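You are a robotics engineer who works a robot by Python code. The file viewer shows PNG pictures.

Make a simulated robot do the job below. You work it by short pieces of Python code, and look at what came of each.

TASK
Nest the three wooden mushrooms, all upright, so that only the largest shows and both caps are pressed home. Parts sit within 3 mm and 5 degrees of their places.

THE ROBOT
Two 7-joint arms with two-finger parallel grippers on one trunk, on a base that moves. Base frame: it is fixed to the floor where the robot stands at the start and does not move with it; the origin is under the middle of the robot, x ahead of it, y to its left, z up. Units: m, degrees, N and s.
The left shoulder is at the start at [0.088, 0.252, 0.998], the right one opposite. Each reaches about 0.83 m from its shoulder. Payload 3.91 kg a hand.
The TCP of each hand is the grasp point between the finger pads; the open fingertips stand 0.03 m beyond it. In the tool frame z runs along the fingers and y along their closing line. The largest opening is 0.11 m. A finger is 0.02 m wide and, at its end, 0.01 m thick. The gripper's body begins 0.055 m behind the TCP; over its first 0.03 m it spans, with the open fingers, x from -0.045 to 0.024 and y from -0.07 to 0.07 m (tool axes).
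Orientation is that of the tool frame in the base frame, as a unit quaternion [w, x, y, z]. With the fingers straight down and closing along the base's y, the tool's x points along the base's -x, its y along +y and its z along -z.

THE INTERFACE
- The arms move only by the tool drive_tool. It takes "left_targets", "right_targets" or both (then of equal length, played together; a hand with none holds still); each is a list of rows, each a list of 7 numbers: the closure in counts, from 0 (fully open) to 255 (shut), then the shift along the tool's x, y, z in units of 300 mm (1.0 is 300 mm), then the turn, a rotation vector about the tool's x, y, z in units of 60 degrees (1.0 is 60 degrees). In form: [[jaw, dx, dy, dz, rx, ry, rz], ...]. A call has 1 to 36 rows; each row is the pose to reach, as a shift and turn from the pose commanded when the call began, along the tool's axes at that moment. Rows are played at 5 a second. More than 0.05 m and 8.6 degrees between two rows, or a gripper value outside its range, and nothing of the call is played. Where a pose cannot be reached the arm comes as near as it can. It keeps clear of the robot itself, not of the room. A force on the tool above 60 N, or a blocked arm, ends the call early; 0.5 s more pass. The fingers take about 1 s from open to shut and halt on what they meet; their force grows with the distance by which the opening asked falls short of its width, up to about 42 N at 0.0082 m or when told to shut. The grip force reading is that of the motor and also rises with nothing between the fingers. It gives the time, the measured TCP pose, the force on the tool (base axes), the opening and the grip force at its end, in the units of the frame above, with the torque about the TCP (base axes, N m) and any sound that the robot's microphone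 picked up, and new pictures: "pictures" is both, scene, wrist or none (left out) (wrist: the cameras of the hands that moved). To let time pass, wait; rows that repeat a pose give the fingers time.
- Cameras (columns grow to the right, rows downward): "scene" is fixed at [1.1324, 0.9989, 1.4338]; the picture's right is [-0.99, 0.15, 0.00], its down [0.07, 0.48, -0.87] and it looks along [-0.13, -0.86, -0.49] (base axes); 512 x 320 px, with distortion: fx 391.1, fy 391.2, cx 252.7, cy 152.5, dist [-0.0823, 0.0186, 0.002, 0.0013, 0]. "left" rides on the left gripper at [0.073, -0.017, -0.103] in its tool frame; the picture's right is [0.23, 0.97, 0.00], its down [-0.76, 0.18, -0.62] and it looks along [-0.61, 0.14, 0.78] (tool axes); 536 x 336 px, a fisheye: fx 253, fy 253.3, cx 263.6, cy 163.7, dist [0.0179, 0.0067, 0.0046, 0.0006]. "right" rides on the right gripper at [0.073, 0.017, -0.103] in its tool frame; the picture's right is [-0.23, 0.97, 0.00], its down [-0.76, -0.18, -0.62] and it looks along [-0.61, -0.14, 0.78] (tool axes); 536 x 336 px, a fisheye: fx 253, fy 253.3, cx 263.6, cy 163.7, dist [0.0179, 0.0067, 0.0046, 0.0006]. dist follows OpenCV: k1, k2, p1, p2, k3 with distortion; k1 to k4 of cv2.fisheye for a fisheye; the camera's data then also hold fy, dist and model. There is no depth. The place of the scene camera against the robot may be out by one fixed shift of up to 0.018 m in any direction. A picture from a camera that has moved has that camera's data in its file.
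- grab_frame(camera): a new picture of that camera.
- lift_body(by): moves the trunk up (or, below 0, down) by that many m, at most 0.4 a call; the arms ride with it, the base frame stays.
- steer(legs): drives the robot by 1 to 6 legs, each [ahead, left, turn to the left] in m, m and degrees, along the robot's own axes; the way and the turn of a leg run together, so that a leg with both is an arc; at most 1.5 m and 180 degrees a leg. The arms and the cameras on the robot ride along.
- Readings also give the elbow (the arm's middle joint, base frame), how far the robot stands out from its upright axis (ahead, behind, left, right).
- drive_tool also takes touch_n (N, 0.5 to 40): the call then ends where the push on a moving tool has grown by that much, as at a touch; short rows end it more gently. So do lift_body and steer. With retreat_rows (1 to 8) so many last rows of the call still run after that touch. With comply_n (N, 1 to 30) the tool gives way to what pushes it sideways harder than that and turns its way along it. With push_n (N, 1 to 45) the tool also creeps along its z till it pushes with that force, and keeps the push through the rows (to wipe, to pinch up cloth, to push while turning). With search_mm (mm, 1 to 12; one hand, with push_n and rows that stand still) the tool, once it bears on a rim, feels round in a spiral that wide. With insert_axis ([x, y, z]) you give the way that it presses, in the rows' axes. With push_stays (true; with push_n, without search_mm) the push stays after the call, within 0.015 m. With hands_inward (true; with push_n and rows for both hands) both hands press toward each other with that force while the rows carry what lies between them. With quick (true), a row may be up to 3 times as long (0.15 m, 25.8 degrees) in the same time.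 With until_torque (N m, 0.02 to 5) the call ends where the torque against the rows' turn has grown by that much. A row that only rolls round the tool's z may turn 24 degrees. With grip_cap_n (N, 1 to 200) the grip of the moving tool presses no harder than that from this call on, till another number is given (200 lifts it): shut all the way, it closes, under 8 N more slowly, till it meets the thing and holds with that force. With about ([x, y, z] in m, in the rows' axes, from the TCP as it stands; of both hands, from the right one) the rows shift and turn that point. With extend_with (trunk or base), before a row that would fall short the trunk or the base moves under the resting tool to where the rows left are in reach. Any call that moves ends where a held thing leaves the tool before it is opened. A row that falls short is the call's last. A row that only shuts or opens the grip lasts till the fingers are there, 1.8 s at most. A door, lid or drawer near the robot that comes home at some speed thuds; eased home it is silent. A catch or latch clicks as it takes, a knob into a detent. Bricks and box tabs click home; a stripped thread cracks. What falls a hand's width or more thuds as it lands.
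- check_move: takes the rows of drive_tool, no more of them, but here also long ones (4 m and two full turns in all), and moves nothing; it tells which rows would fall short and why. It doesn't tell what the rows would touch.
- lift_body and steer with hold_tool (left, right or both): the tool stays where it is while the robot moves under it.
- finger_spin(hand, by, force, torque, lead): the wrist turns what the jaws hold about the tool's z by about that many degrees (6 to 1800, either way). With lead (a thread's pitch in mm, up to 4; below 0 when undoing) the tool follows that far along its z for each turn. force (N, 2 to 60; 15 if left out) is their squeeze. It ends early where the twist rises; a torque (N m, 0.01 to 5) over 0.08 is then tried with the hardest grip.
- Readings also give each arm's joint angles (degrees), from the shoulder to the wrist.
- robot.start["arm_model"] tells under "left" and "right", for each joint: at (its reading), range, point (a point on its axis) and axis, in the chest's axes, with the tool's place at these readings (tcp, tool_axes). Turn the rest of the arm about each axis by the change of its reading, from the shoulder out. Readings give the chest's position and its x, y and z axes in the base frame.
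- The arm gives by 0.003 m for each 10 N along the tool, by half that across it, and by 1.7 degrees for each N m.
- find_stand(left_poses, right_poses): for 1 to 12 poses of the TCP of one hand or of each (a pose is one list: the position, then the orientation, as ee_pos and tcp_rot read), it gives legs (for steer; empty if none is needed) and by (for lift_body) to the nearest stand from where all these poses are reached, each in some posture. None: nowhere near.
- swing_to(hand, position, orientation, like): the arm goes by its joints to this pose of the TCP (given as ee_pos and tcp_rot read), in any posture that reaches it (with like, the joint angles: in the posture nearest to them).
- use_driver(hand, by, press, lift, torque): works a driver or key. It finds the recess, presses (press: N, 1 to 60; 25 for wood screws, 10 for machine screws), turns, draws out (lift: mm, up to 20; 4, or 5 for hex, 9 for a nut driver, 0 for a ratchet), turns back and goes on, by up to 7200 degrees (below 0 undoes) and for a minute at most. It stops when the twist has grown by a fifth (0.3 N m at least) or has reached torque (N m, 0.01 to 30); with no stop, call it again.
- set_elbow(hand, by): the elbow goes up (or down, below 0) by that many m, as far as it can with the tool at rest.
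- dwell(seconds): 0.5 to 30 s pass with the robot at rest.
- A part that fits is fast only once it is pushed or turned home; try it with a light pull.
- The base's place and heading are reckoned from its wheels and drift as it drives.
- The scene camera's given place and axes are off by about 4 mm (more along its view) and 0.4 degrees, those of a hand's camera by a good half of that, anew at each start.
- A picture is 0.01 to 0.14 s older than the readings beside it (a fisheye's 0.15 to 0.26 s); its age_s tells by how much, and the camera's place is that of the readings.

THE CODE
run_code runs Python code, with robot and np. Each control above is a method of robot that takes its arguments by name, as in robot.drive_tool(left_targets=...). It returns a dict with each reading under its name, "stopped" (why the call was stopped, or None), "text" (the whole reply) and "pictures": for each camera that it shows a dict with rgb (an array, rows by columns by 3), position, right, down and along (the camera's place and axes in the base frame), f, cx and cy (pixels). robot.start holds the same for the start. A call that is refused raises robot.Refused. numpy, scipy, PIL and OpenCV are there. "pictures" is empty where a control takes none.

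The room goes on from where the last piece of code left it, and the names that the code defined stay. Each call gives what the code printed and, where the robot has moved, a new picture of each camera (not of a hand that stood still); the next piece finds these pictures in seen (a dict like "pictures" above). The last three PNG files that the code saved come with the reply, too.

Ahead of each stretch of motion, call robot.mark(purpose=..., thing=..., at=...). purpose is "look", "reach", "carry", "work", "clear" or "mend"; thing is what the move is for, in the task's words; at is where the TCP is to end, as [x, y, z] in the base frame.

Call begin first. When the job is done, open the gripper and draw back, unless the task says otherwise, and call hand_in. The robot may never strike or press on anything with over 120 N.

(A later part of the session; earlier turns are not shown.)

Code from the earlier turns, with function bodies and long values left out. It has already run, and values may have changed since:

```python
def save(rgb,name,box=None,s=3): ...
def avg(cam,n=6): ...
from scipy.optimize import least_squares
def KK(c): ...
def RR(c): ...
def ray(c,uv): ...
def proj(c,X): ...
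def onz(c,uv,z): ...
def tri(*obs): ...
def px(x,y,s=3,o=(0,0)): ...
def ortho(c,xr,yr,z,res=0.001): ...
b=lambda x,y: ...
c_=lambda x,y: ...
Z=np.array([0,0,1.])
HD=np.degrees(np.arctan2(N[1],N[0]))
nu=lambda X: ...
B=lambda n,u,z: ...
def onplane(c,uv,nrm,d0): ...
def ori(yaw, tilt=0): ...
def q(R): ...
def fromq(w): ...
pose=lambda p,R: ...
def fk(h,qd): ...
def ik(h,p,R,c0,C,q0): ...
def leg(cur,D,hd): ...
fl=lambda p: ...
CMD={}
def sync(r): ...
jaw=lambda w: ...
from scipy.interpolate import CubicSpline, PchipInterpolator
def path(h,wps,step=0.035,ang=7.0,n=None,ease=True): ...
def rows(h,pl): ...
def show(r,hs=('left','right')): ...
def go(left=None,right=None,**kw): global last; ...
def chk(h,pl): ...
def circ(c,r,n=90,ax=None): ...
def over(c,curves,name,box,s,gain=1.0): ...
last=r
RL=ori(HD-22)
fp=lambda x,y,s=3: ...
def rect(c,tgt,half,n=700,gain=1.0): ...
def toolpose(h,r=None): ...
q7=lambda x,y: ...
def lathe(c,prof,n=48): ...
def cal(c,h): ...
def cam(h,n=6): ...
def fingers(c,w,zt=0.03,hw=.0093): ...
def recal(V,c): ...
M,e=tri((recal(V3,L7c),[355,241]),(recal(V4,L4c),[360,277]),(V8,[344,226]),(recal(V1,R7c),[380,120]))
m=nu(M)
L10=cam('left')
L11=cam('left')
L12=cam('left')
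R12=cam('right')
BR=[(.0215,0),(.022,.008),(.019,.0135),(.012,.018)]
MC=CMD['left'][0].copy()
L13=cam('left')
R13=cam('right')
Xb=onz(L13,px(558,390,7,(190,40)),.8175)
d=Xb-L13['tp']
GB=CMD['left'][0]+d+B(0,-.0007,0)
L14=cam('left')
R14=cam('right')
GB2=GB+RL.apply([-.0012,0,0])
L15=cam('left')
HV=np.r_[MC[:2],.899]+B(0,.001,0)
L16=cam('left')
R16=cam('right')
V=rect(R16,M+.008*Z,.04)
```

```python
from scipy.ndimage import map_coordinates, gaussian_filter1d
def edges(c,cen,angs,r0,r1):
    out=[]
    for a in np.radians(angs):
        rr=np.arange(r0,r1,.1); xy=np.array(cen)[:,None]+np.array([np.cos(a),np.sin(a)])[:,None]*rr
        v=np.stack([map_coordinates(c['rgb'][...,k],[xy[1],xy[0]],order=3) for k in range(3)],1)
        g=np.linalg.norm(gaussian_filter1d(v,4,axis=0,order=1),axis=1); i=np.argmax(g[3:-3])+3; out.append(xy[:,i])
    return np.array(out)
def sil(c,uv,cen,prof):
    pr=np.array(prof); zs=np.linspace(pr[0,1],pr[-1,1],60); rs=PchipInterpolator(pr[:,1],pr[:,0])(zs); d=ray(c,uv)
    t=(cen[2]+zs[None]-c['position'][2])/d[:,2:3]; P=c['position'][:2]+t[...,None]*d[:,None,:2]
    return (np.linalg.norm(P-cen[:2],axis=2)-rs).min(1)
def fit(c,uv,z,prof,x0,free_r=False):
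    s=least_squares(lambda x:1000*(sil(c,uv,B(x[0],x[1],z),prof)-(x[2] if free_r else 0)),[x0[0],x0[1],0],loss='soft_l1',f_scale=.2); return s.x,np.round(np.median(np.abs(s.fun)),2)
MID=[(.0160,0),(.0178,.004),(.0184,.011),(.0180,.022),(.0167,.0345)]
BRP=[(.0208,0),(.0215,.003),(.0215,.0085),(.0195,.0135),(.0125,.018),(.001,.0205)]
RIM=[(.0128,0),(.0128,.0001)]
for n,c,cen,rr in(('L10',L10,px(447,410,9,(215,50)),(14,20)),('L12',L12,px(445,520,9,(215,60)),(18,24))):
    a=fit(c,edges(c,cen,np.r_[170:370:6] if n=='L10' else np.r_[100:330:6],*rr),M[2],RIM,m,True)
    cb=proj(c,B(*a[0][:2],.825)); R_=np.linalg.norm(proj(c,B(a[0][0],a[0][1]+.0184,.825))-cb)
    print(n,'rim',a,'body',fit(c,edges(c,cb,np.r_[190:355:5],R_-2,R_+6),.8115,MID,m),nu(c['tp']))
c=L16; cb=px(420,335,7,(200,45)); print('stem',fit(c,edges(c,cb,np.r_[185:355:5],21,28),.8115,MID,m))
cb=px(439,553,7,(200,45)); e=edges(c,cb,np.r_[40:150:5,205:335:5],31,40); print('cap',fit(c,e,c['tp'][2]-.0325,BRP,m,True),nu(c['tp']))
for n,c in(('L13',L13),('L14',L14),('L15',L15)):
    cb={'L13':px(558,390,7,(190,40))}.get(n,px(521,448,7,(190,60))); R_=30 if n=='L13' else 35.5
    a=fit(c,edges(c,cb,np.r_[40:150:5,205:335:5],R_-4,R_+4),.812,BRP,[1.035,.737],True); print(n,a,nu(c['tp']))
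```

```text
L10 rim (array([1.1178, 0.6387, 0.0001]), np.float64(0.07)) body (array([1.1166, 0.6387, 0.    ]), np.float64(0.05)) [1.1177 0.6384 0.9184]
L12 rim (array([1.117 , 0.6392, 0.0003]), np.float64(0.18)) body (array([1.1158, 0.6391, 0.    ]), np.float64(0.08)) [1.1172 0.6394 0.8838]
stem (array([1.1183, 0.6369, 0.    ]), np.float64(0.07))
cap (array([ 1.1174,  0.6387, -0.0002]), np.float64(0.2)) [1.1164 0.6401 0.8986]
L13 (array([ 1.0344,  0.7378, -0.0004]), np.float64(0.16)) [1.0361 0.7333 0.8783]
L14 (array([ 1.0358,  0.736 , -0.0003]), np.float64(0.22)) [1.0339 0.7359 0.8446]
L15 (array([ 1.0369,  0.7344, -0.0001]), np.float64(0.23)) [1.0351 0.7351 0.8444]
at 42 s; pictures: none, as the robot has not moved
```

```python
r=go(left=path('left',[(CMD['left'][0]+B(.0017,-.0017,-.011),None,None)],step=0.005))
L17=cam('left');R17=cam('right'); c=L17
cb=proj(c,B(1.118,.638,.825)); print('stem',fit(c,edges(c,cb,np.r_[195:345:5],22,30),.8115,MID,m))
cb=px(439,553,7,(200,45)); e=edges(c,cb,np.r_[40:150:5,205:335:5],31,40); print('cap',fit(c,e,c['tp'][2]-.0325,BRP,m,True),nu(c['tp']))
save(c['rgb']*1.0,'a.png',(200,45,330,175),7)
V=rect(R17,M+.008*Z,.04); save(V['rgb'],'b.png',s=1.3)
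```

```text
t 42.7 stopped: None
left nuz [1.1183 0.6391 0.8864] z [-0.0041 -0.0039 -1.    ] y [ 0.3733  0.9277 -0.0051] F [ 0.6  0.3 -1.2] T [-0.03, -0.01, 0.02] w 0.0423 g 32.8 
   q [123.5, 9.8, -94.7, 68.9, 94.0, -86.7, 58.8] elbow [1.0391 0.9379 1.0905]
["left joints allow a turn about the tool's z of: [230.0, -110.0]"]
stem (array([1.117 , 0.6386, 0.    ]), np.float64(0.38))
cap (array([ 1.1205,  0.6376, -0.0003]), np.float64(0.15)) [1.1193 0.6389 0.8858]
at 43 s; pictures: scene, left, a.png, b.png
```

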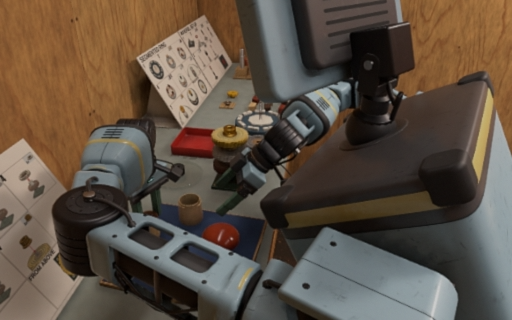

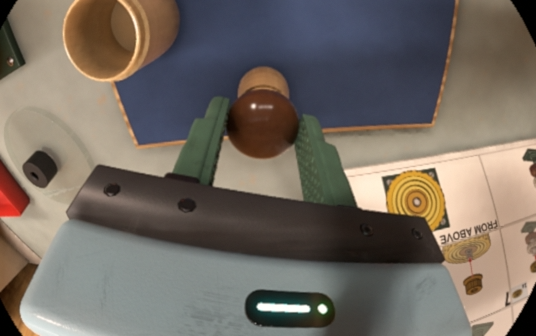

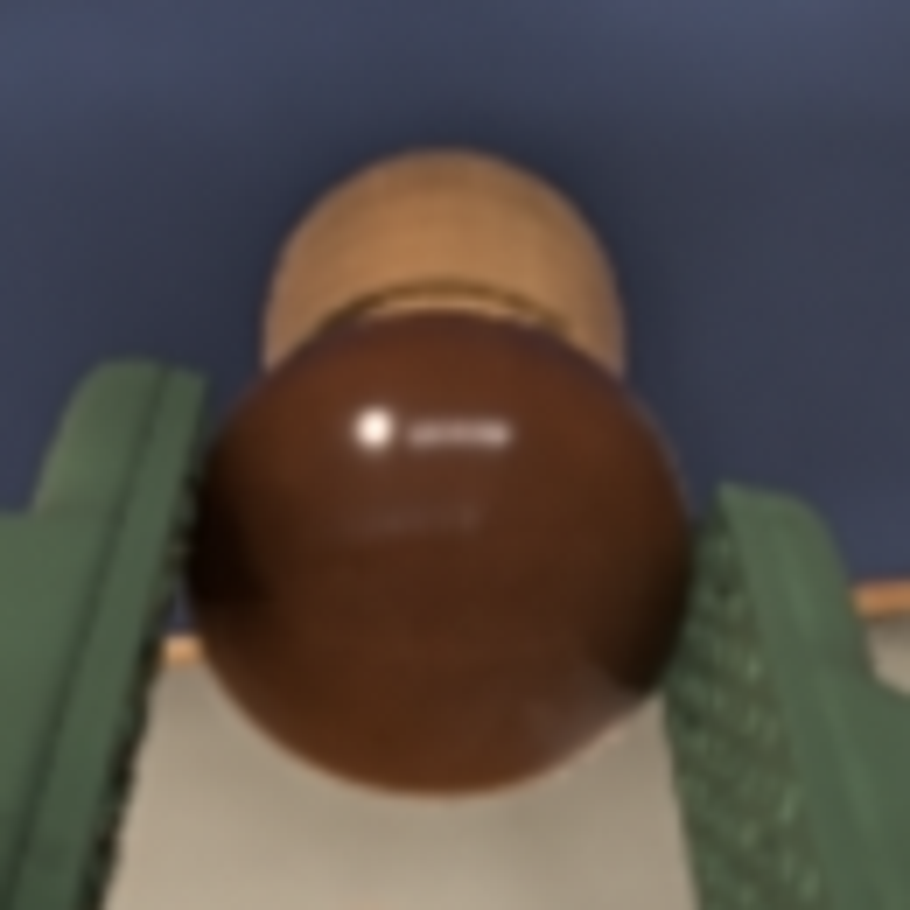

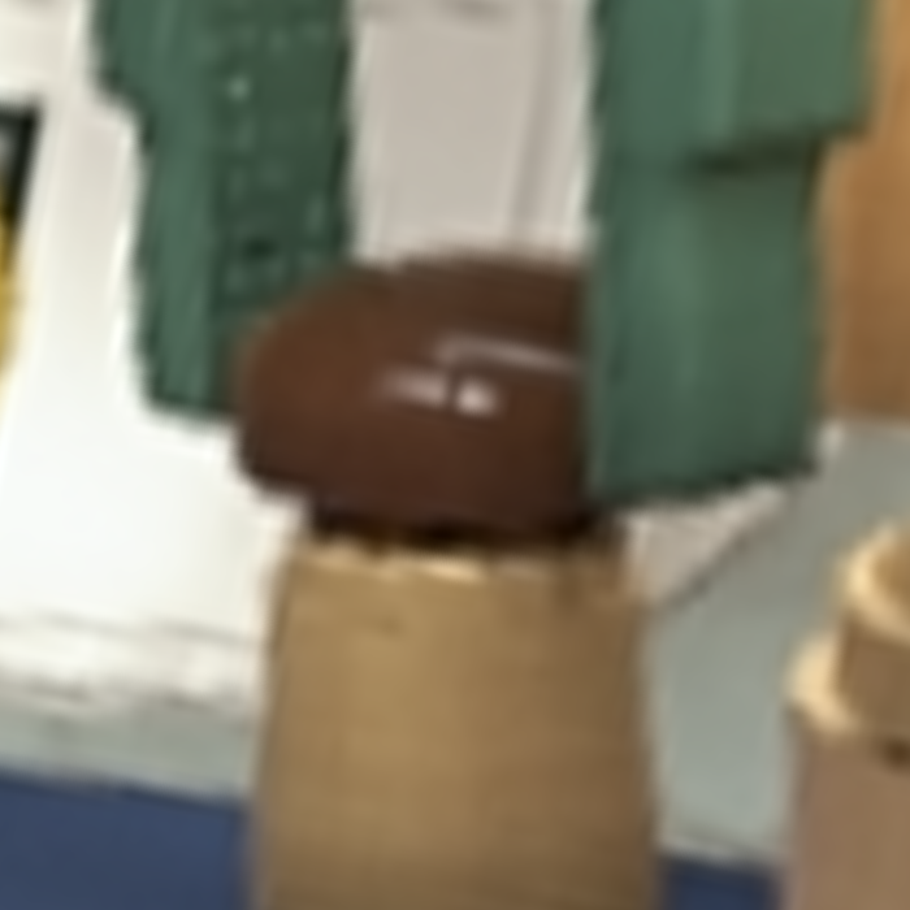

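```python
L18=cam('left',10);R18=cam('right',10); c=L18
print(np.abs(L18['rgb']-L17['rgb']).mean(),L18['age_s'],R18['age_s'],nu(L18['tp']),nu(R18['tp']),nu(R17['tp']),nu(R16['tp']),nu(R12['tp']))
def fit2(c,cen,z,prof,angs,free_r=False,w=3.5):
    x=np.array(cen[:2])
    for it in range(3):
        C_=B(x[0],x[1],z); cb=proj(c,C_+Z*prof[-1][1]*.4); E=[]
        for a in angs:
            rr=np.arange(5,110,.5); uv=cb+np.outer(rr,[np.cos(np.radians(a)),np.sin(np.radians(a))]); r0=rr[np.argmax(sil(c,uv,C_,prof)>0)]
            E.append(edges(c,cb,[a],r0-w,r0+w)[0])
        xx,res=fit(c,np.array(E),z,prof,x,free_r); x=xx[:2]
    return xx,res
for n,c in(('L10',L10),('L11',L11),('L12',L12),('L16',L16),('L17',L17),('L18',L18)):
    a=fit2(c,[1.117,.638],.8115,MID,np.r_[185:360:6]); print(n,a,'rel tp',a[0][:2]-nu(c['tp'])[:2])
for n,c in(('R16',R16),('R17',R17),('R18',R18)):
    V=rect(c,M+.008*Z,.04); g=V['rgb']
    def ex(y0,y1,x0,x1):
        v=g[y0:y1,x0:x1].mean(0); return x0+np.argmax(np.linalg.norm(gaussian_filter1d(v,5,axis=0,order=1),axis=1))
    y=265 if n=='R16' else 345
    print(n,'stem',ex(540,580,170,230),ex(540,600,470,540),'cap left',ex(y-10,y+10,130,220),'finger',ex(y-150,y-80,50,130),ex(y-40,y,560,680),ex(y-60,y,390,490))
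save(rect(R18,M+.008*Z,.04)['rgb'],'b.png',s=1.3)
```

```text
1.3358708071744452 0.199 0.21 [1.1193 0.6389 0.8858] [0.9526 0.5542 0.9028] [0.9526 0.5542 0.9028] [0.9527 0.5543 0.9028] [0.9526 0.5542 0.9029]
L10 (array([1.1166, 0.6387, 0.    ]), np.float64(0.09)) rel tp [-0.0011  0.0003]
L11 (array([1.1165, 0.6397, 0.    ]), np.float64(0.06)) rel tp [-0.0005 -0.0004]
L12 (array([1.1158, 0.6391, 0.    ]), np.float64(0.08)) rel tp [-0.0014 -0.0003]
L16 (array([1.1184, 0.6368, 0.    ]), np.float64(0.09)) rel tp [ 0.0019 -0.0033]
L17 (array([1.1158, 0.6389, 0.    ]), np.float64(0.09)) rel tp [-0.0035  0.    ]
L18 (array([1.1158, 0.6389, 0.    ]), np.float64(0.08)) rel tp [-0.0035  0.    ]
R16 stem 198 501 cap left 144 finger 70 601 418
R17 stem 201 501 cap left 180 finger 102 631 450
R18 stem 201 501 cap left 180 finger 102 631 450
at 43 s; pictures: b.png
```

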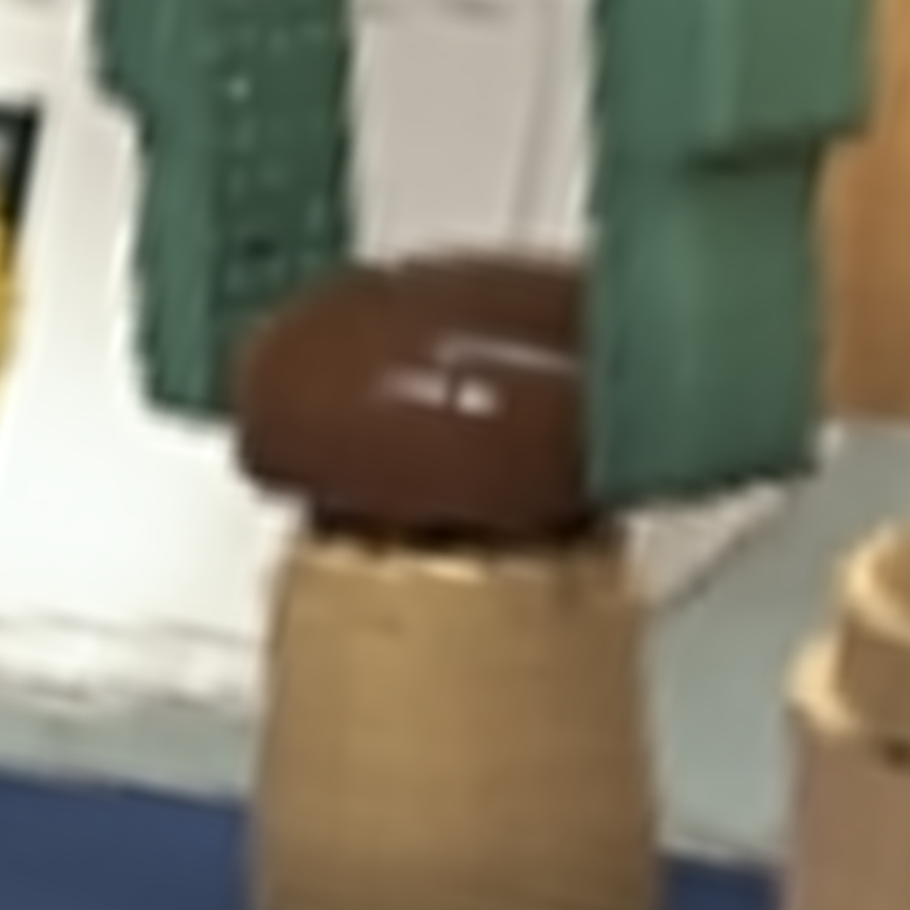

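```python
p1=CMD['left'][0]+B(-.0022,.0013,-.0003)
r=go(left=[(p1,RL,255)]*2)
def capcheck():
    c=cam('left',8); rr=cam('right',8)
    a=fit2(c,[1.117,.638],.8115,MID,np.r_[190:355:6])[0]; cb=px(439,553,7,(200,45)); e=edges(c,cb,np.r_[40:150:5,205:335:5],31,40); b_=fit(c,e,c['tp'][2]-.0325,BRP,m,True)[0]
    print('stem rim',a[:2]+[.0012,0],'cap',b_,'tp',nu(c['tp']))
    g=rect(rr,M+.008*Z,.04)['rgb']; save(g,'b.png',s=1.3); save(c['rgb'],'a.png',(200,45,330,175),6)
    return c,rr,g
L19,R19,g=capcheck()
print('stem',ex(540,580,170,230),ex(540,600,470,540),'cap left',ex(345,365,130,220))
```

```text
t 43.2 stopped: None
left nuz [1.1153 0.6412 0.8868] z [-0.0041 -0.0039 -1.    ] y [ 0.3733  0.9277 -0.0051] F [-0.2  0.3 -0.2] T [0.0, 0.02, -0.02] w 0.0423 g 33.1 
   q [123.6, 10.3, -94.7, 70.1, 93.9, -86.6, 59.4] elbow [1.0382 0.938  1.0913]
["left joints allow a turn about the tool's z of: [230.0, -110.0]"]
stem rim [1.117  0.6397] cap [ 1.1187  0.6388 -0.0003] tp [1.1174 0.64   0.887 ]
stem 200 498 cap left 176
at 43 s; pictures: scene, b.png, a.png
```

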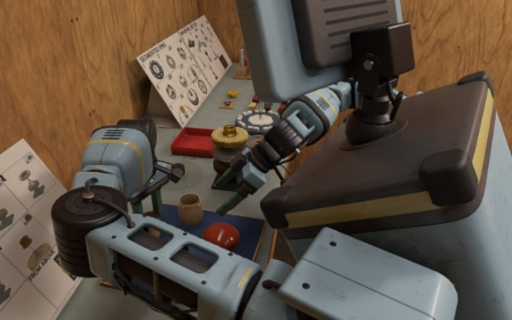

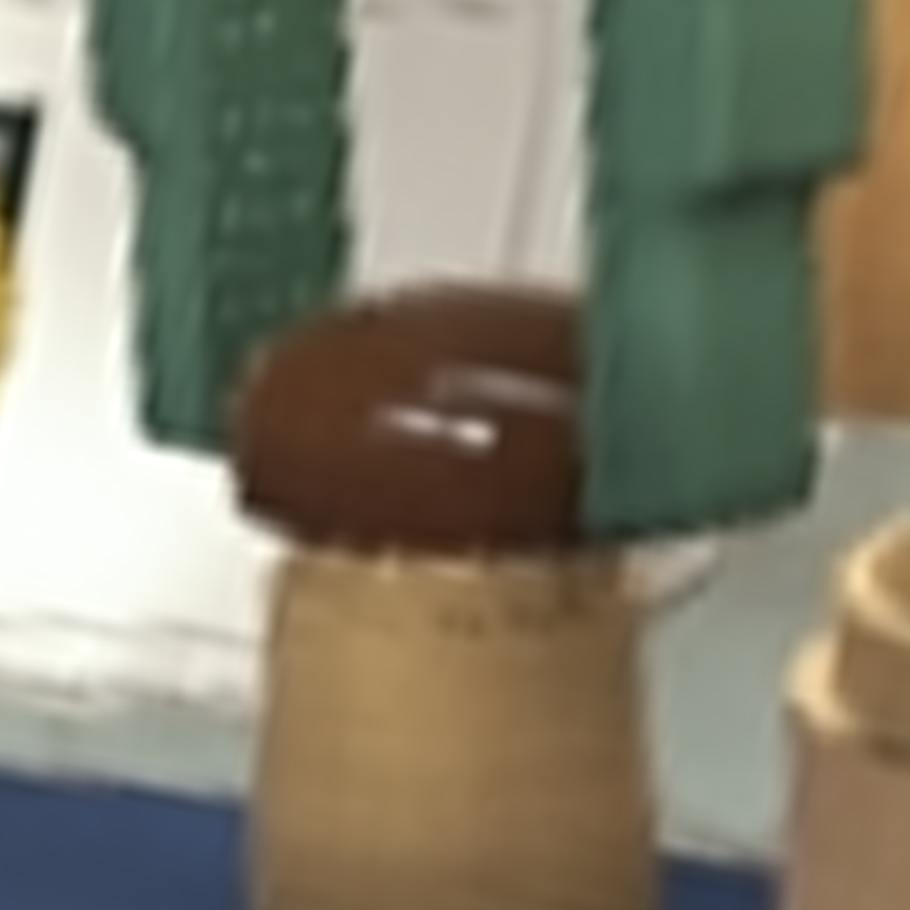

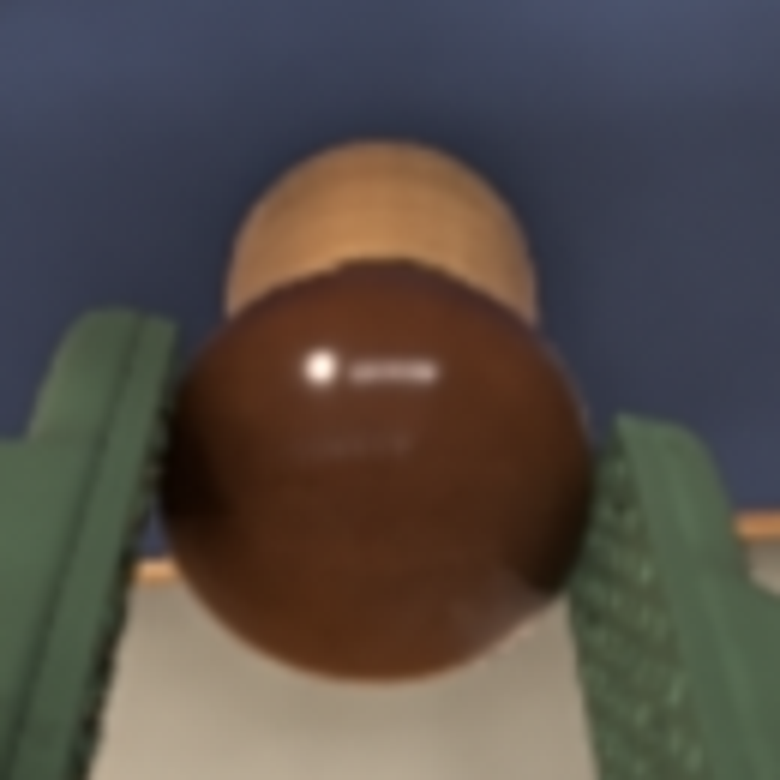

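```python
r=robot.dwell(seconds=0.5); last=r; show(r,['left'])
L20,R20,g=capcheck()
print('stem',ex(540,580,170,230),ex(540,600,470,540),'cap left',ex(345,365,130,220))
```

```text
t 43.7 stopped: None
left nuz [1.1156 0.6412 0.8869] z [-0.0041 -0.0039 -1.    ] y [ 0.3733  0.9277 -0.0051] F [-0.3  1.   0.1] T [0.01, 0.01, 0.0] w 0.0423 g 32.8 
   q [123.6, 10.3, -94.7, 70.0, 94.0, -86.7, 59.3] elbow [1.0415 0.9423 1.0956]
stem rim [1.1187 0.6385] cap [ 1.119   0.6387 -0.0004] tp [1.1177 0.64   0.8871]
stem 202 500 cap left 164
at 44 s; pictures: scene, b.png, a.png
```

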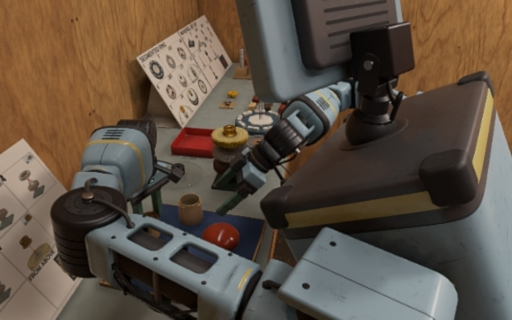

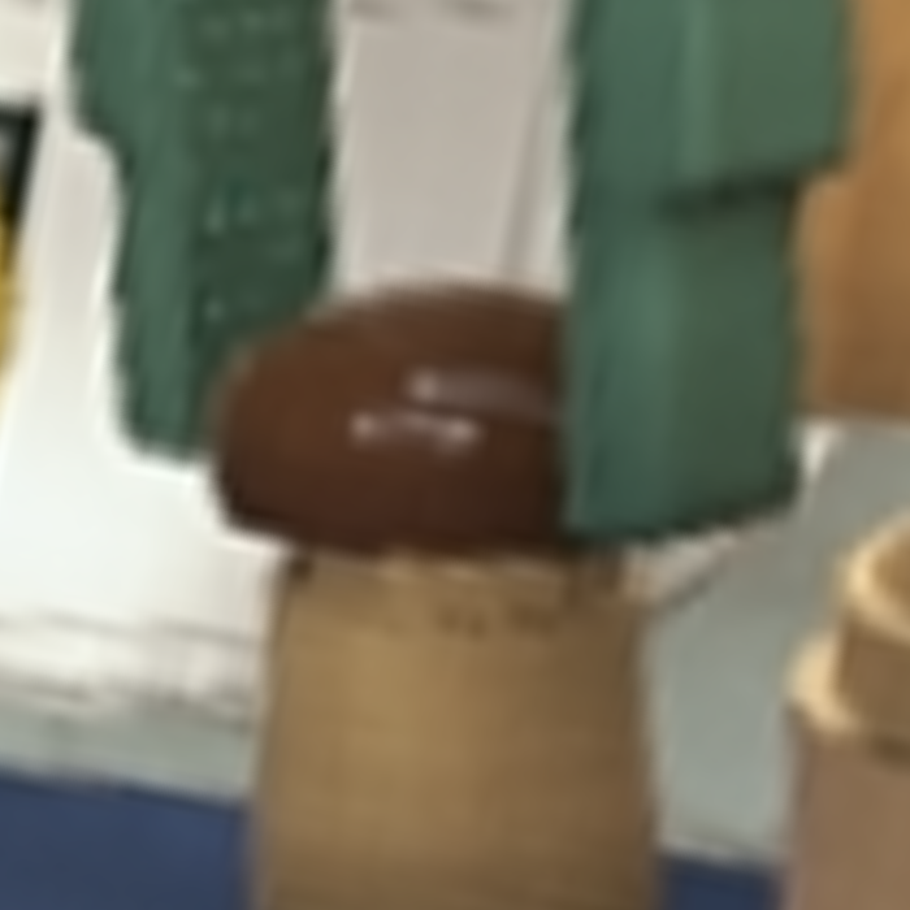

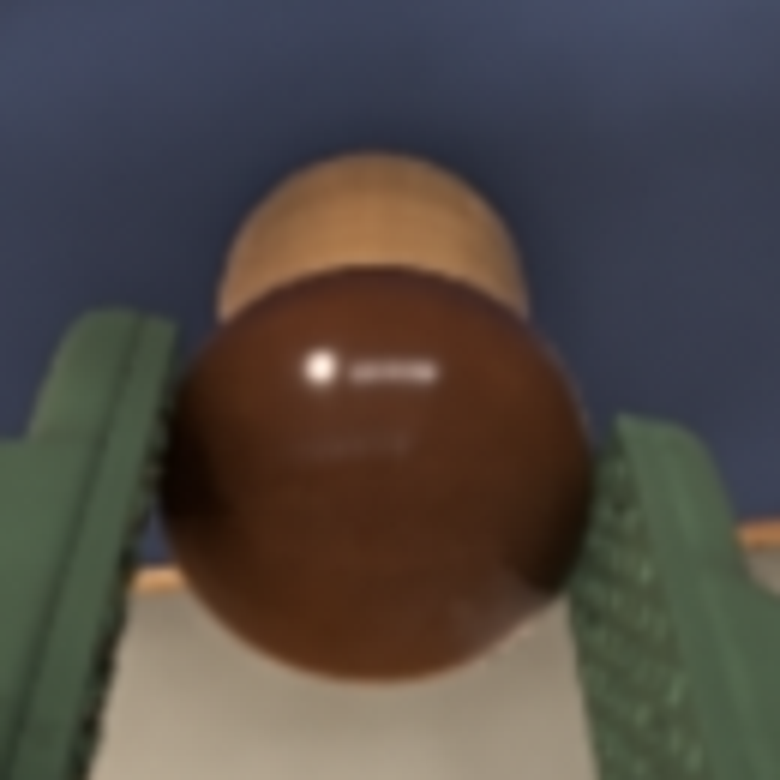

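```python
robot.mark(purpose='work',thing='cap of the middle mushroom',at=fl(CMD['left'][0]-.008*Z))
PC=CMD['left'][0].copy()
r=go(left=path('left',[(PC-.011*Z,None,None)],step=0.0018,ease=False),touch_n=6)
L21,R21,g=capcheck()
```

```text
t 45.6 stopped: stopped in row 7 (left hand): the force on the tool changed by as much as was asked; the commanded pose now lies on the row's line, as far along as the tool got
left nuz [1.1154 0.6398 0.8824] z [-0.0041 -0.0039 -1.    ] y [ 0.3733  0.9277 -0.0051] F [-0.1  1.3  1.2] T [0.03, 0.02, -0.03] w 0.0423 g 32.5 
   q [124.4, 10.0, -96.2, 69.9, 95.1, -85.6, 59.4] elbow [1.0391 0.9364 1.0932]
["left joints allow a turn about the tool's z of: [230.0, -110.0]", "stopped in row 7 (left hand): the force on the tool changed by as much as was asked; the commanded pose now lies on the row's line, as far along as the tool got"]
stem rim [1.118  0.6388] cap [ 1.1174  0.6385 -0.0004] tp [1.1161 0.6397 0.8818]
at 46 s; pictures: scene, left, b.png, a.png
```

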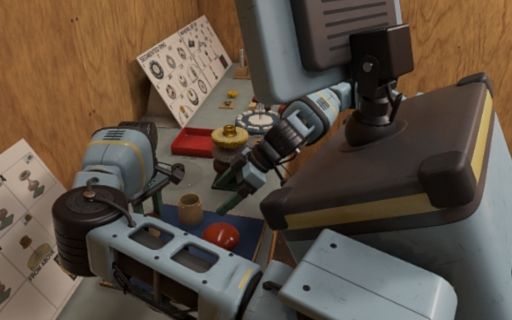

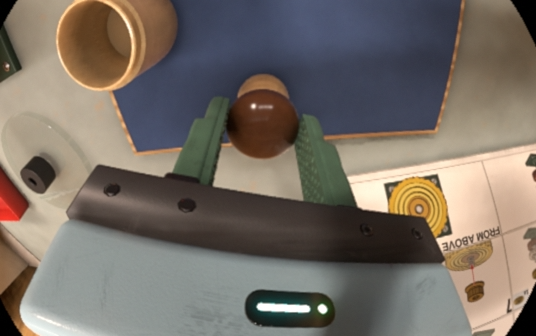

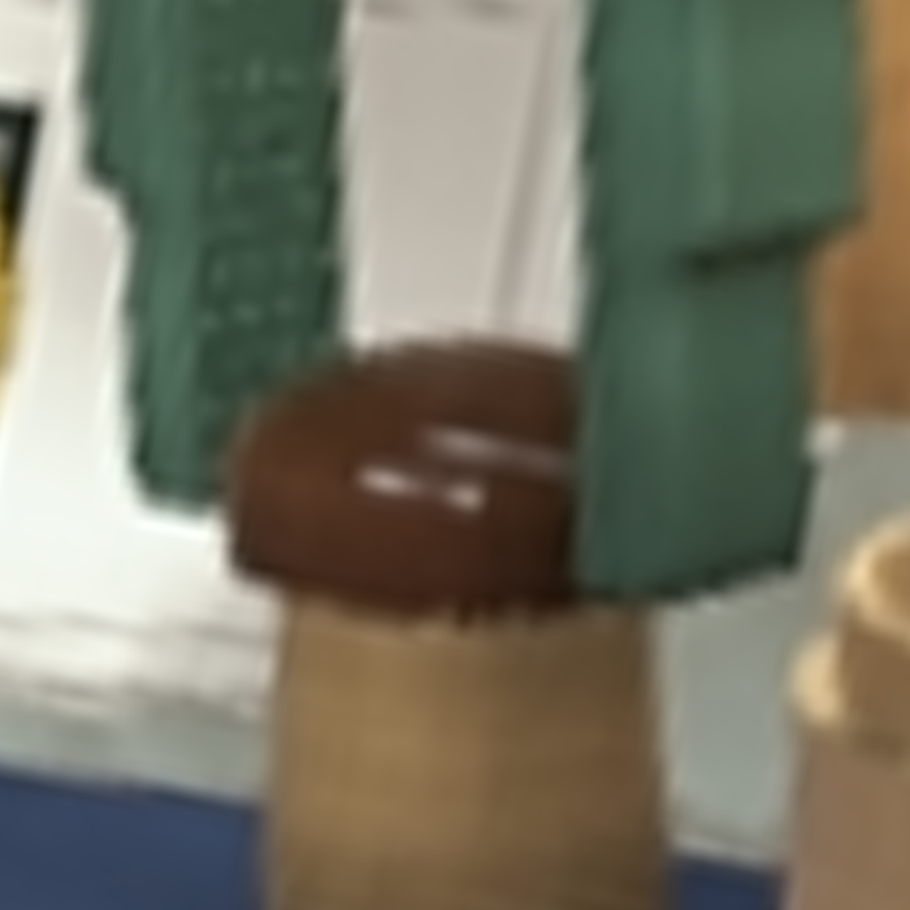

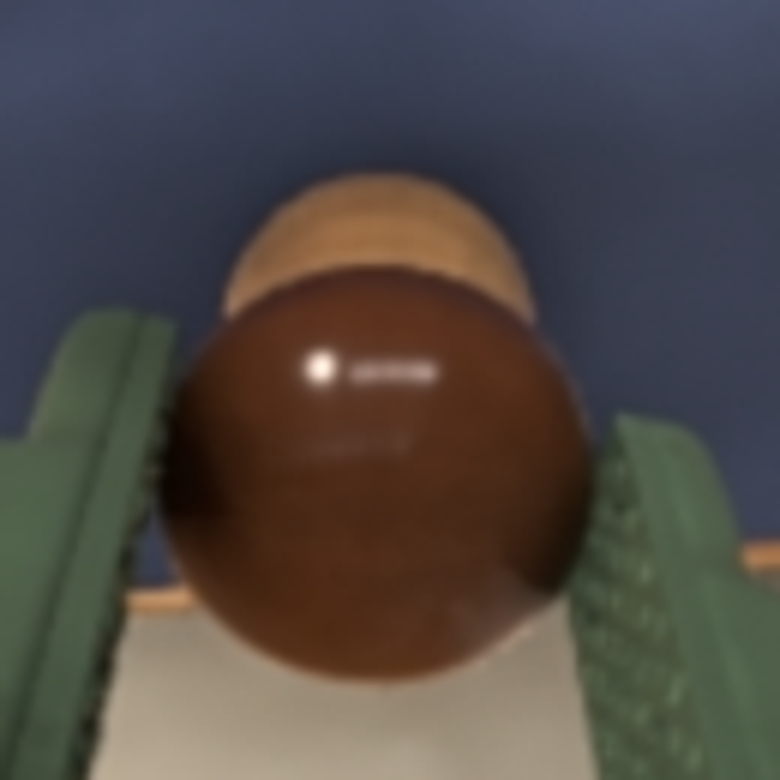

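```python
z0=nu(CMD['left'][0]); Pc=CMD['left']
r=go(left=[(Pc[0],Pc[1],255)]*8,push_n=28)
L22,R22,g=capcheck()
```

```text
t 47.4 stopped: None
left nuz [1.1156 0.638  0.8648] z [ 0.0019 -0.0041 -1.    ] y [ 0.3733  0.9277 -0.0031] F [ 0.   1.3 18. ] T [0.02, -0.05, 0.0] w 0.043 g 34.5 
   q [122.3, 9.8, -96.6, 69.5, 93.3, -84.0, 59.4] elbow [1.041  0.9397 1.0812]
["left joints allow a turn about the tool's z of: [230.0, -110.0]", 'heard: snap']
stem rim [1.1164 0.6396] cap [ 1.1171  0.64   -0.0002] tp [1.1154 0.6403 0.8629]
at 47 s; pictures: scene, left, b.png, a.png
```

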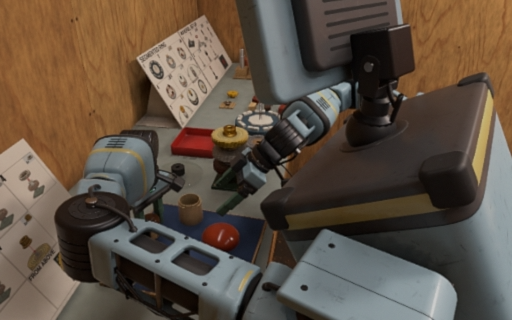

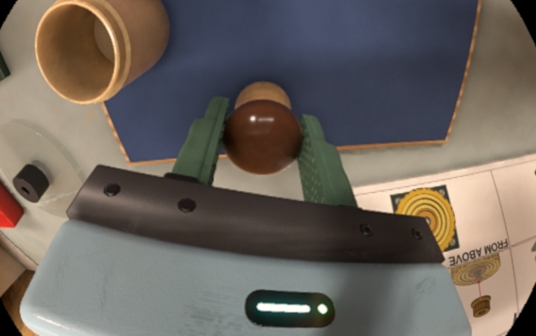

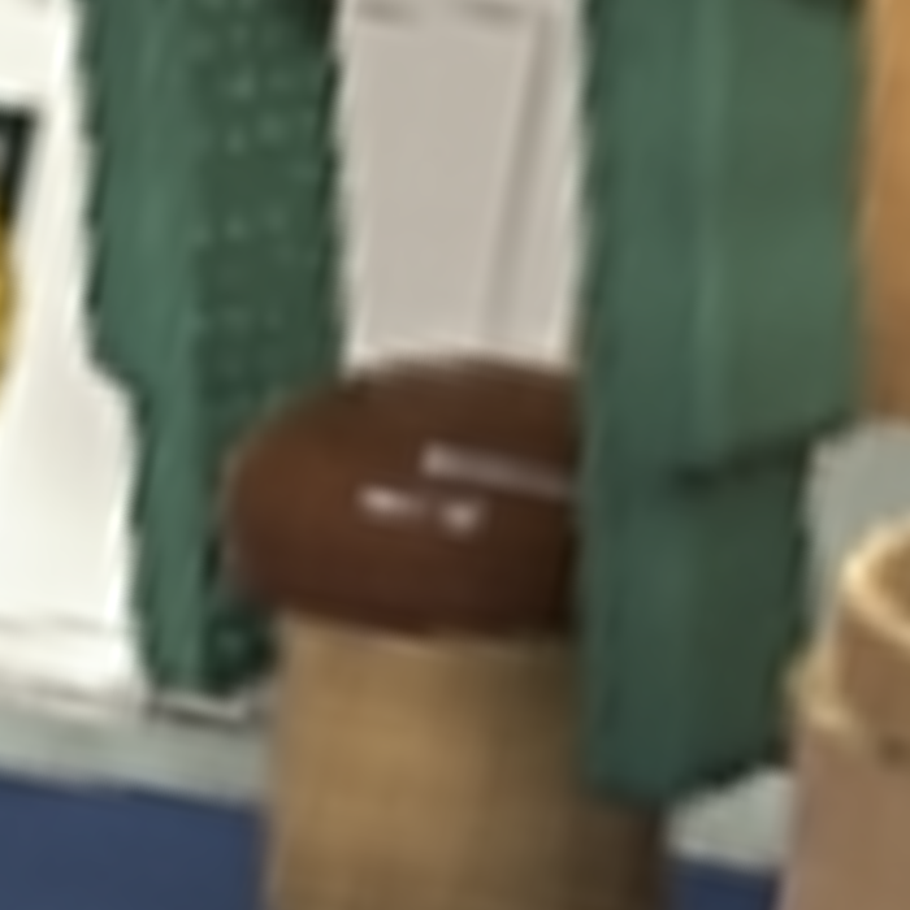

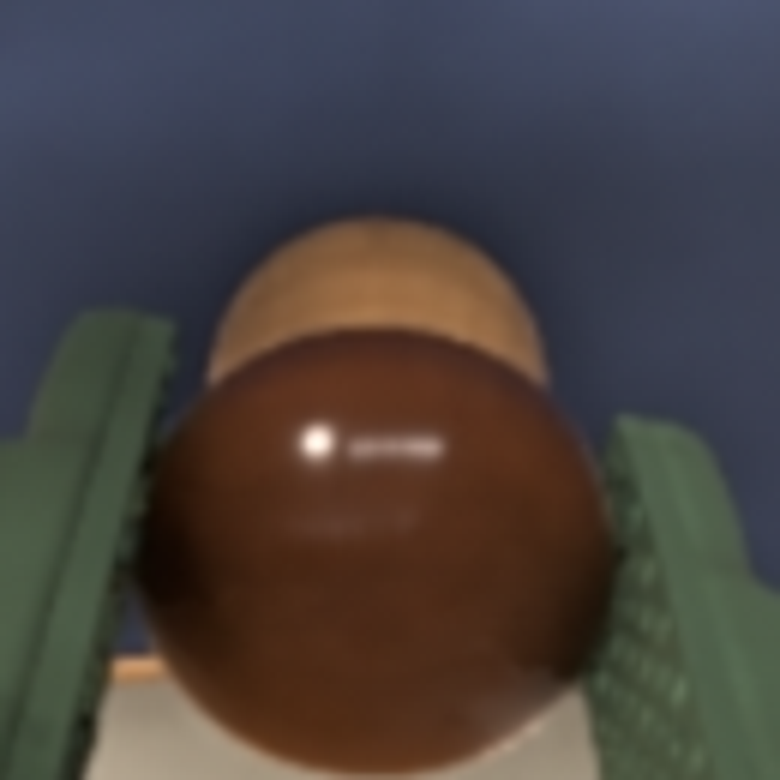

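```python
robot.mark(purpose='mend',thing='middle mushroom',at=fl(B(1.116,.639,.881)))
Pc=CMD['left']
r=go(left=[(Pc[0]+.002*Z,Pc[1],jaw(.051)),(Pc[0]+.004*Z,Pc[1],jaw(.051)),(Pc[0]+.011*Z,Pc[1],jaw(.051)),(Pc[0]+.019*Z,Pc[1],jaw(.051)),(Pc[0]+.021*Z,Pc[1],jaw(.051))])
L23,R23,g=capcheck()
```

```text
t 48.9 stopped: None
left nuz [1.1162 0.6387 0.8746] z [ 0.0001  0.002  -1.    ] y [0.3733 0.9277 0.0019] F [-0.8 -0.5  0.5] T [0.02, 0.0, 0.03] w 0.0505 g 0.0 
   q [123.3, 9.7, -95.8, 69.5, 93.7, -85.6, 59.4] elbow [1.04   0.9356 1.088 ]
["left joints allow a turn about the tool's z of: [230.0, -110.0]"]
stem rim [1.1193 0.6396] cap [1.1214 0.6391 0.0003] tp [1.1169 0.6404 0.8747]
at 49 s; pictures: scene, left, b.png, a.png
```

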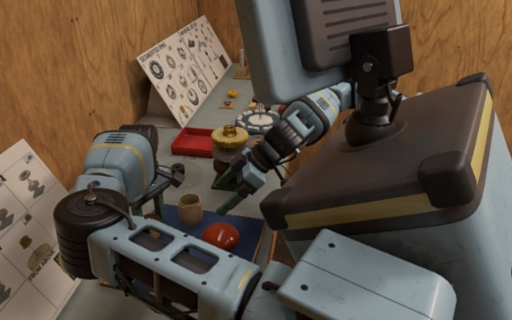

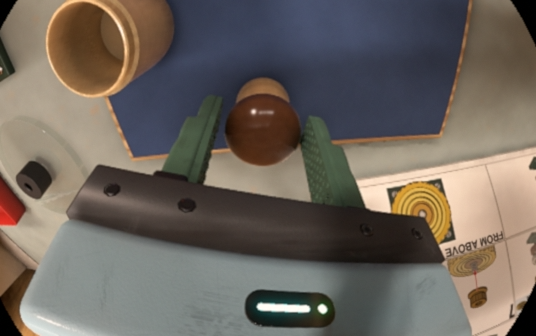

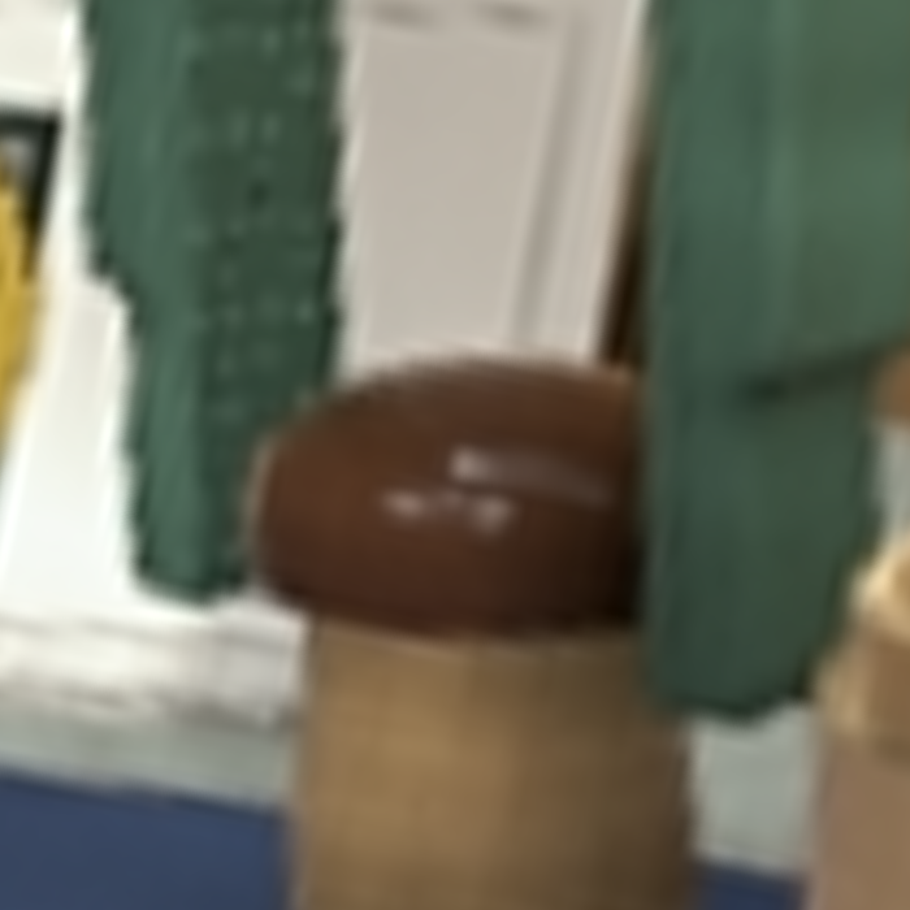

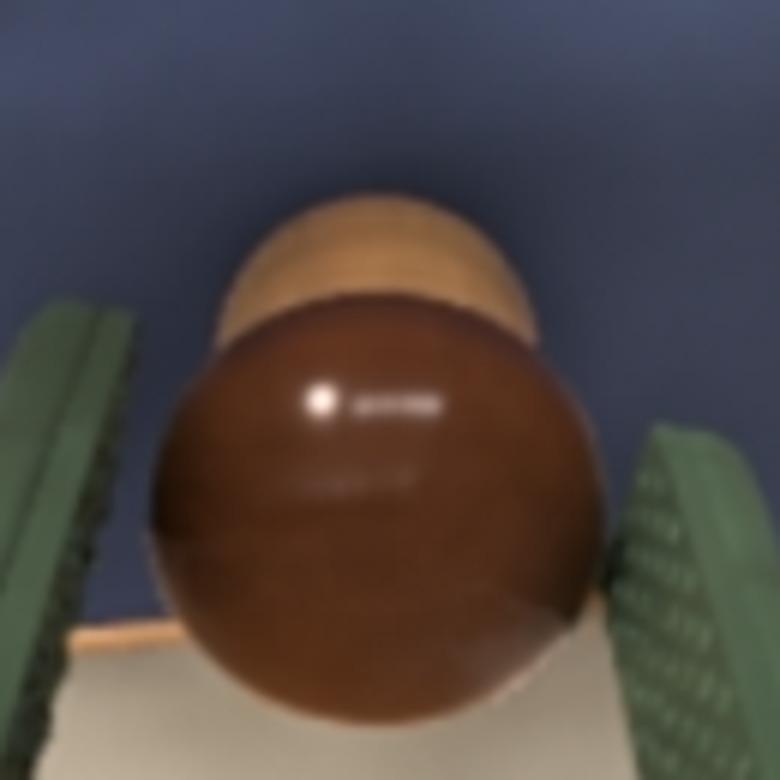

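```python
CMD['left']=((L23['tp']+np.array(last['left_ee_pos']))/2,RL)
p1=CMD['left'][0]+B(.0012,0,.0065)
r=go(left=[(p1-.001*Z,RL,jaw(.051)),(p1,RL,jaw(.051)),(p1,RL,255)],grip_cap_n=22)
L24,R24,g=capcheck()
# the large stem's rim from the settled left pictures and the right one
BRIM=[(.0232,0),(.0232,.0001)]
V=rect(L20,B(1.04,.56,.865),.045); V2=rect(R20,B(1.04,.56,.865),.045); save(np.hstack([V['rgb'],V2['rgb']]),'c.png',s=1); show(last,['right']); print(last['chest position'],nu(R24['tp']))
```

```text
t 50.4 stopped: None
left nuz [1.117  0.6391 0.8799] z [ 0.0001  0.002  -1.    ] y [0.3733 0.9277 0.0019] F [-0.6 -0.1  2.3] T [0.01, -0.01, 0.0] w 0.0431 g 19.1 
   q [123.6, 9.8, -95.4, 69.5, 93.9, -86.2, 59.3] elbow [1.0418 0.9367 1.0883]
["left joints allow a turn about the tool's z of: [230.0, -110.0]"]
stem rim [1.1185 0.6384] cap [ 1.118   0.6383 -0.0003] tp [1.1174 0.6392 0.8809]
t 50.4 stopped: None
right nuz [0.9531 0.5524 0.903 ] z [ 0.6703  0.1915 -0.7169] y [-0.2749  0.9615 -0.0002] F [-0.5  0.   0.1] T [0.01, -0.01, 0.01] w 0.1004 g 0.1 
   q [122.6, 50.8, -100.1, 135.6, -133.9, 56.3, -118.7] elbow [0.665  0.2599 1.0803]
["left joints allow a turn about the tool's z of: [230.0, -110.0]"]
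[0.8315, 0.5789, 1.0886] [0.9532 0.5531 0.9024]
at 50 s; pictures: scene, left, b.png, a.png, c.png
```

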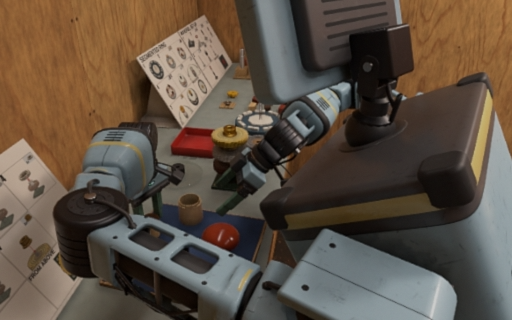

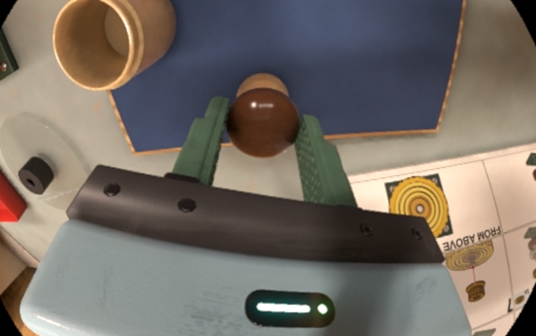

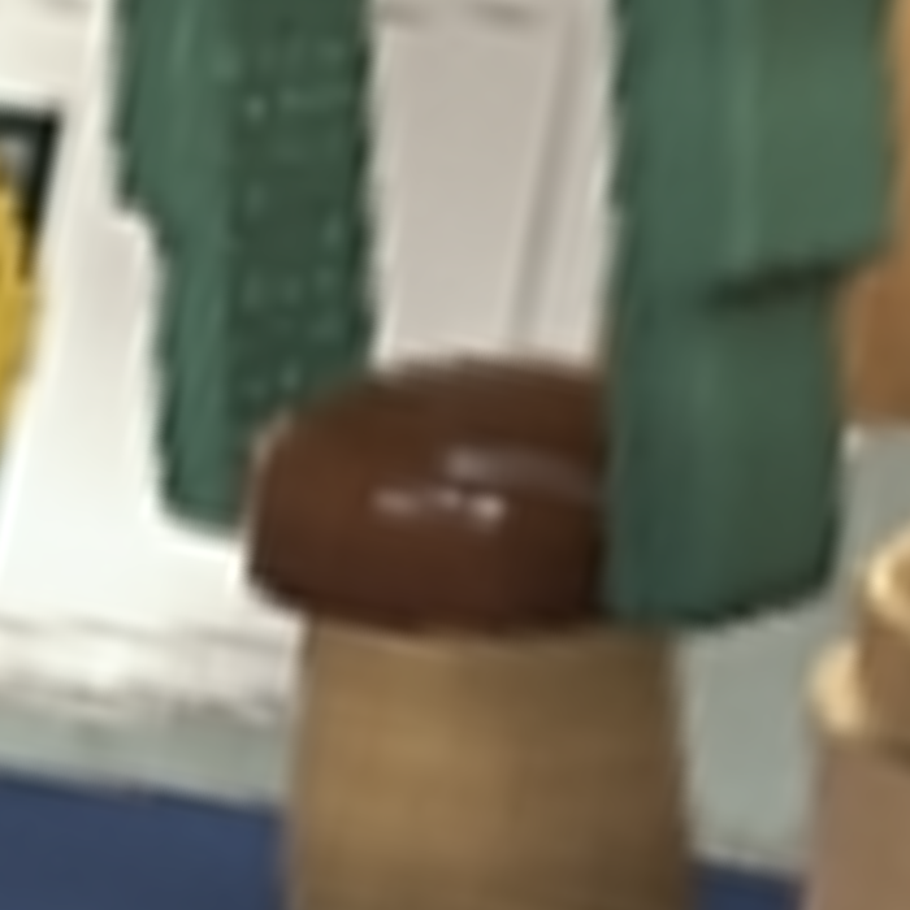

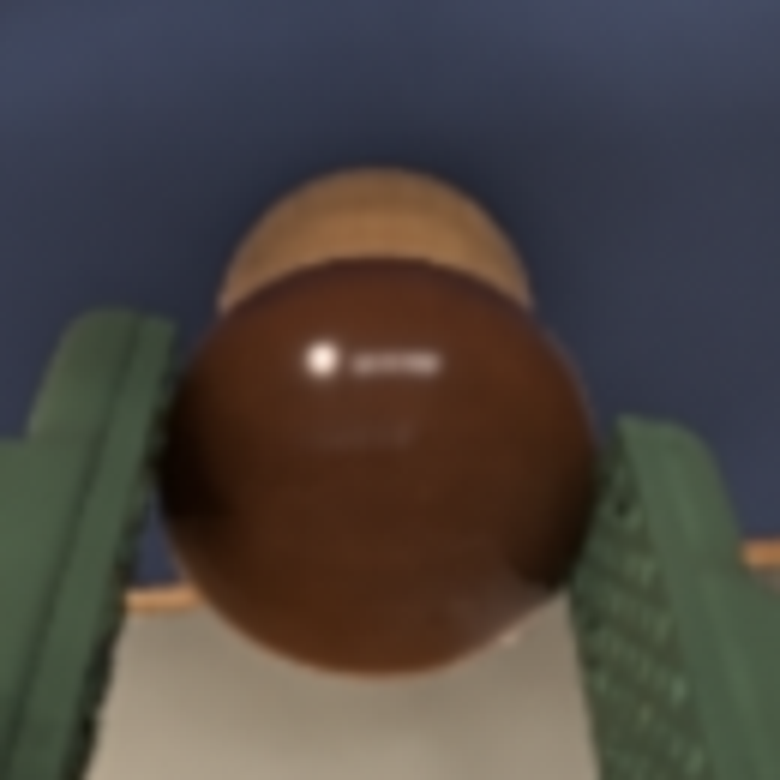

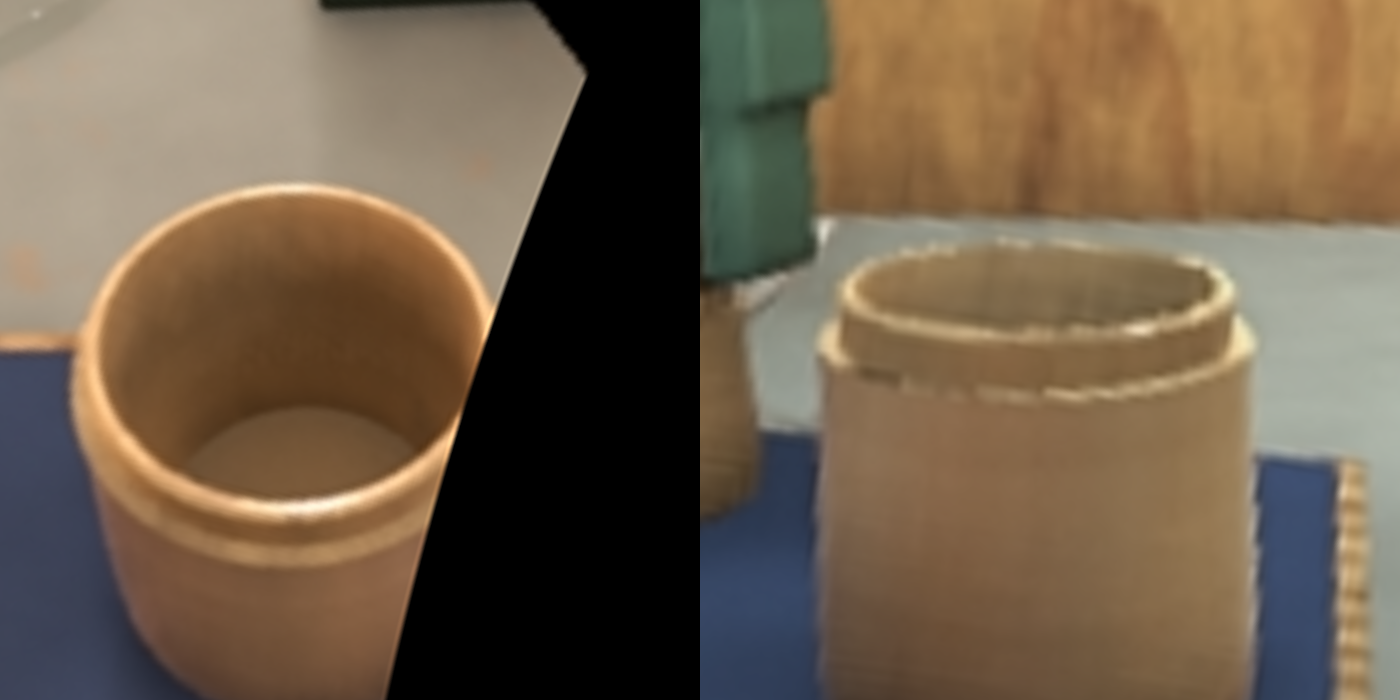

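```python
BG,e=tri((V,[292,347]),(V2,[338,288])); print(nu(BG),e)
for n,c in(('L11',L11),('L12',L12),('L20',L20),('L21',L21),('L24',L24)):
    print(n,fit2(c,nu(BG),.8725,BRIM,np.r_[-60:220:8],True,w=2))
pr=path('right',[(B(.895,.505,.903),ori(HD+24,41),jaw(.085)),(B(.843,.44,.905),ori(HD+32,44),None)],n=12)
chk('right',pr)
C=np.array(last['chest axes']).T; c0=np.array(last['chest position']); q0=np.array(last['right_joint angles'])
for p_,R_,j in pr[::2]+pr[-1:]:
    x,e,pts=ik('right',p_,R_,c0,C,q0); w=.11*(1-j/255)
    ds=[np.linalg.norm(nu(p_+R_.apply(t))[:2]-[.982,.376])-.055 for t in([-.01,-w/2-.01,.03],[-.045,-.07,-.055],[.024,-.07,-.055])]
    print(x.round(),round(e,1),np.round(ds,3))
```

```text
[1.0474 0.5628 0.8709] [array([-1.3, -4.4]), array([-3.5,  2.6])]
L11 (array([1.0464, 0.5637, 0.    ]), np.float64(0.04))
L12 (array([ 1.0459,  0.5636, -0.    ]), np.float64(0.04))
L20 (array([1.0474, 0.5625, 0.0001]), np.float64(0.04))
L21 (array([ 1.0463,  0.5642, -0.    ]), np.float64(0.03))
L24 (array([1.0466, 0.5632, 0.0001]), np.float64(0.05))
12 right hand would fall short: row 11, 12 (row 11: joint 7 at its end (1 is at the shoulder); short by 0.008 m and 1.0 degrees; another posture of the arm reaches the last pose; with extend_with the robot looks for a place from which the rows are in reach)
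[ 123.   53. -101.  136. -133.   55. -121.] 0.0 [0.068 0.05  0.057]
[ 124.   58. -102.  138. -129.   52. -127.] 0.0 [0.059 0.042 0.056]
[ 126.   65. -103.  140. -122.   49. -137.] 0.0 [0.049 0.035 0.059]
[ 125.   73. -102.  141. -115.   46. -151.] 0.0 [0.04  0.033 0.067]
[ 124.   81. -101.  141. -106.   42. -166.] 0.0 [0.036 0.039 0.08 ]
[ 167.   81. -147.  140. -101.   34. -172.] 6.7 [0.038 0.048 0.091]
[ 167.   82. -147.  141. -102.   35. -172.] 16.4 [0.039 0.052 0.096]
at 50 s; pictures: scene
```

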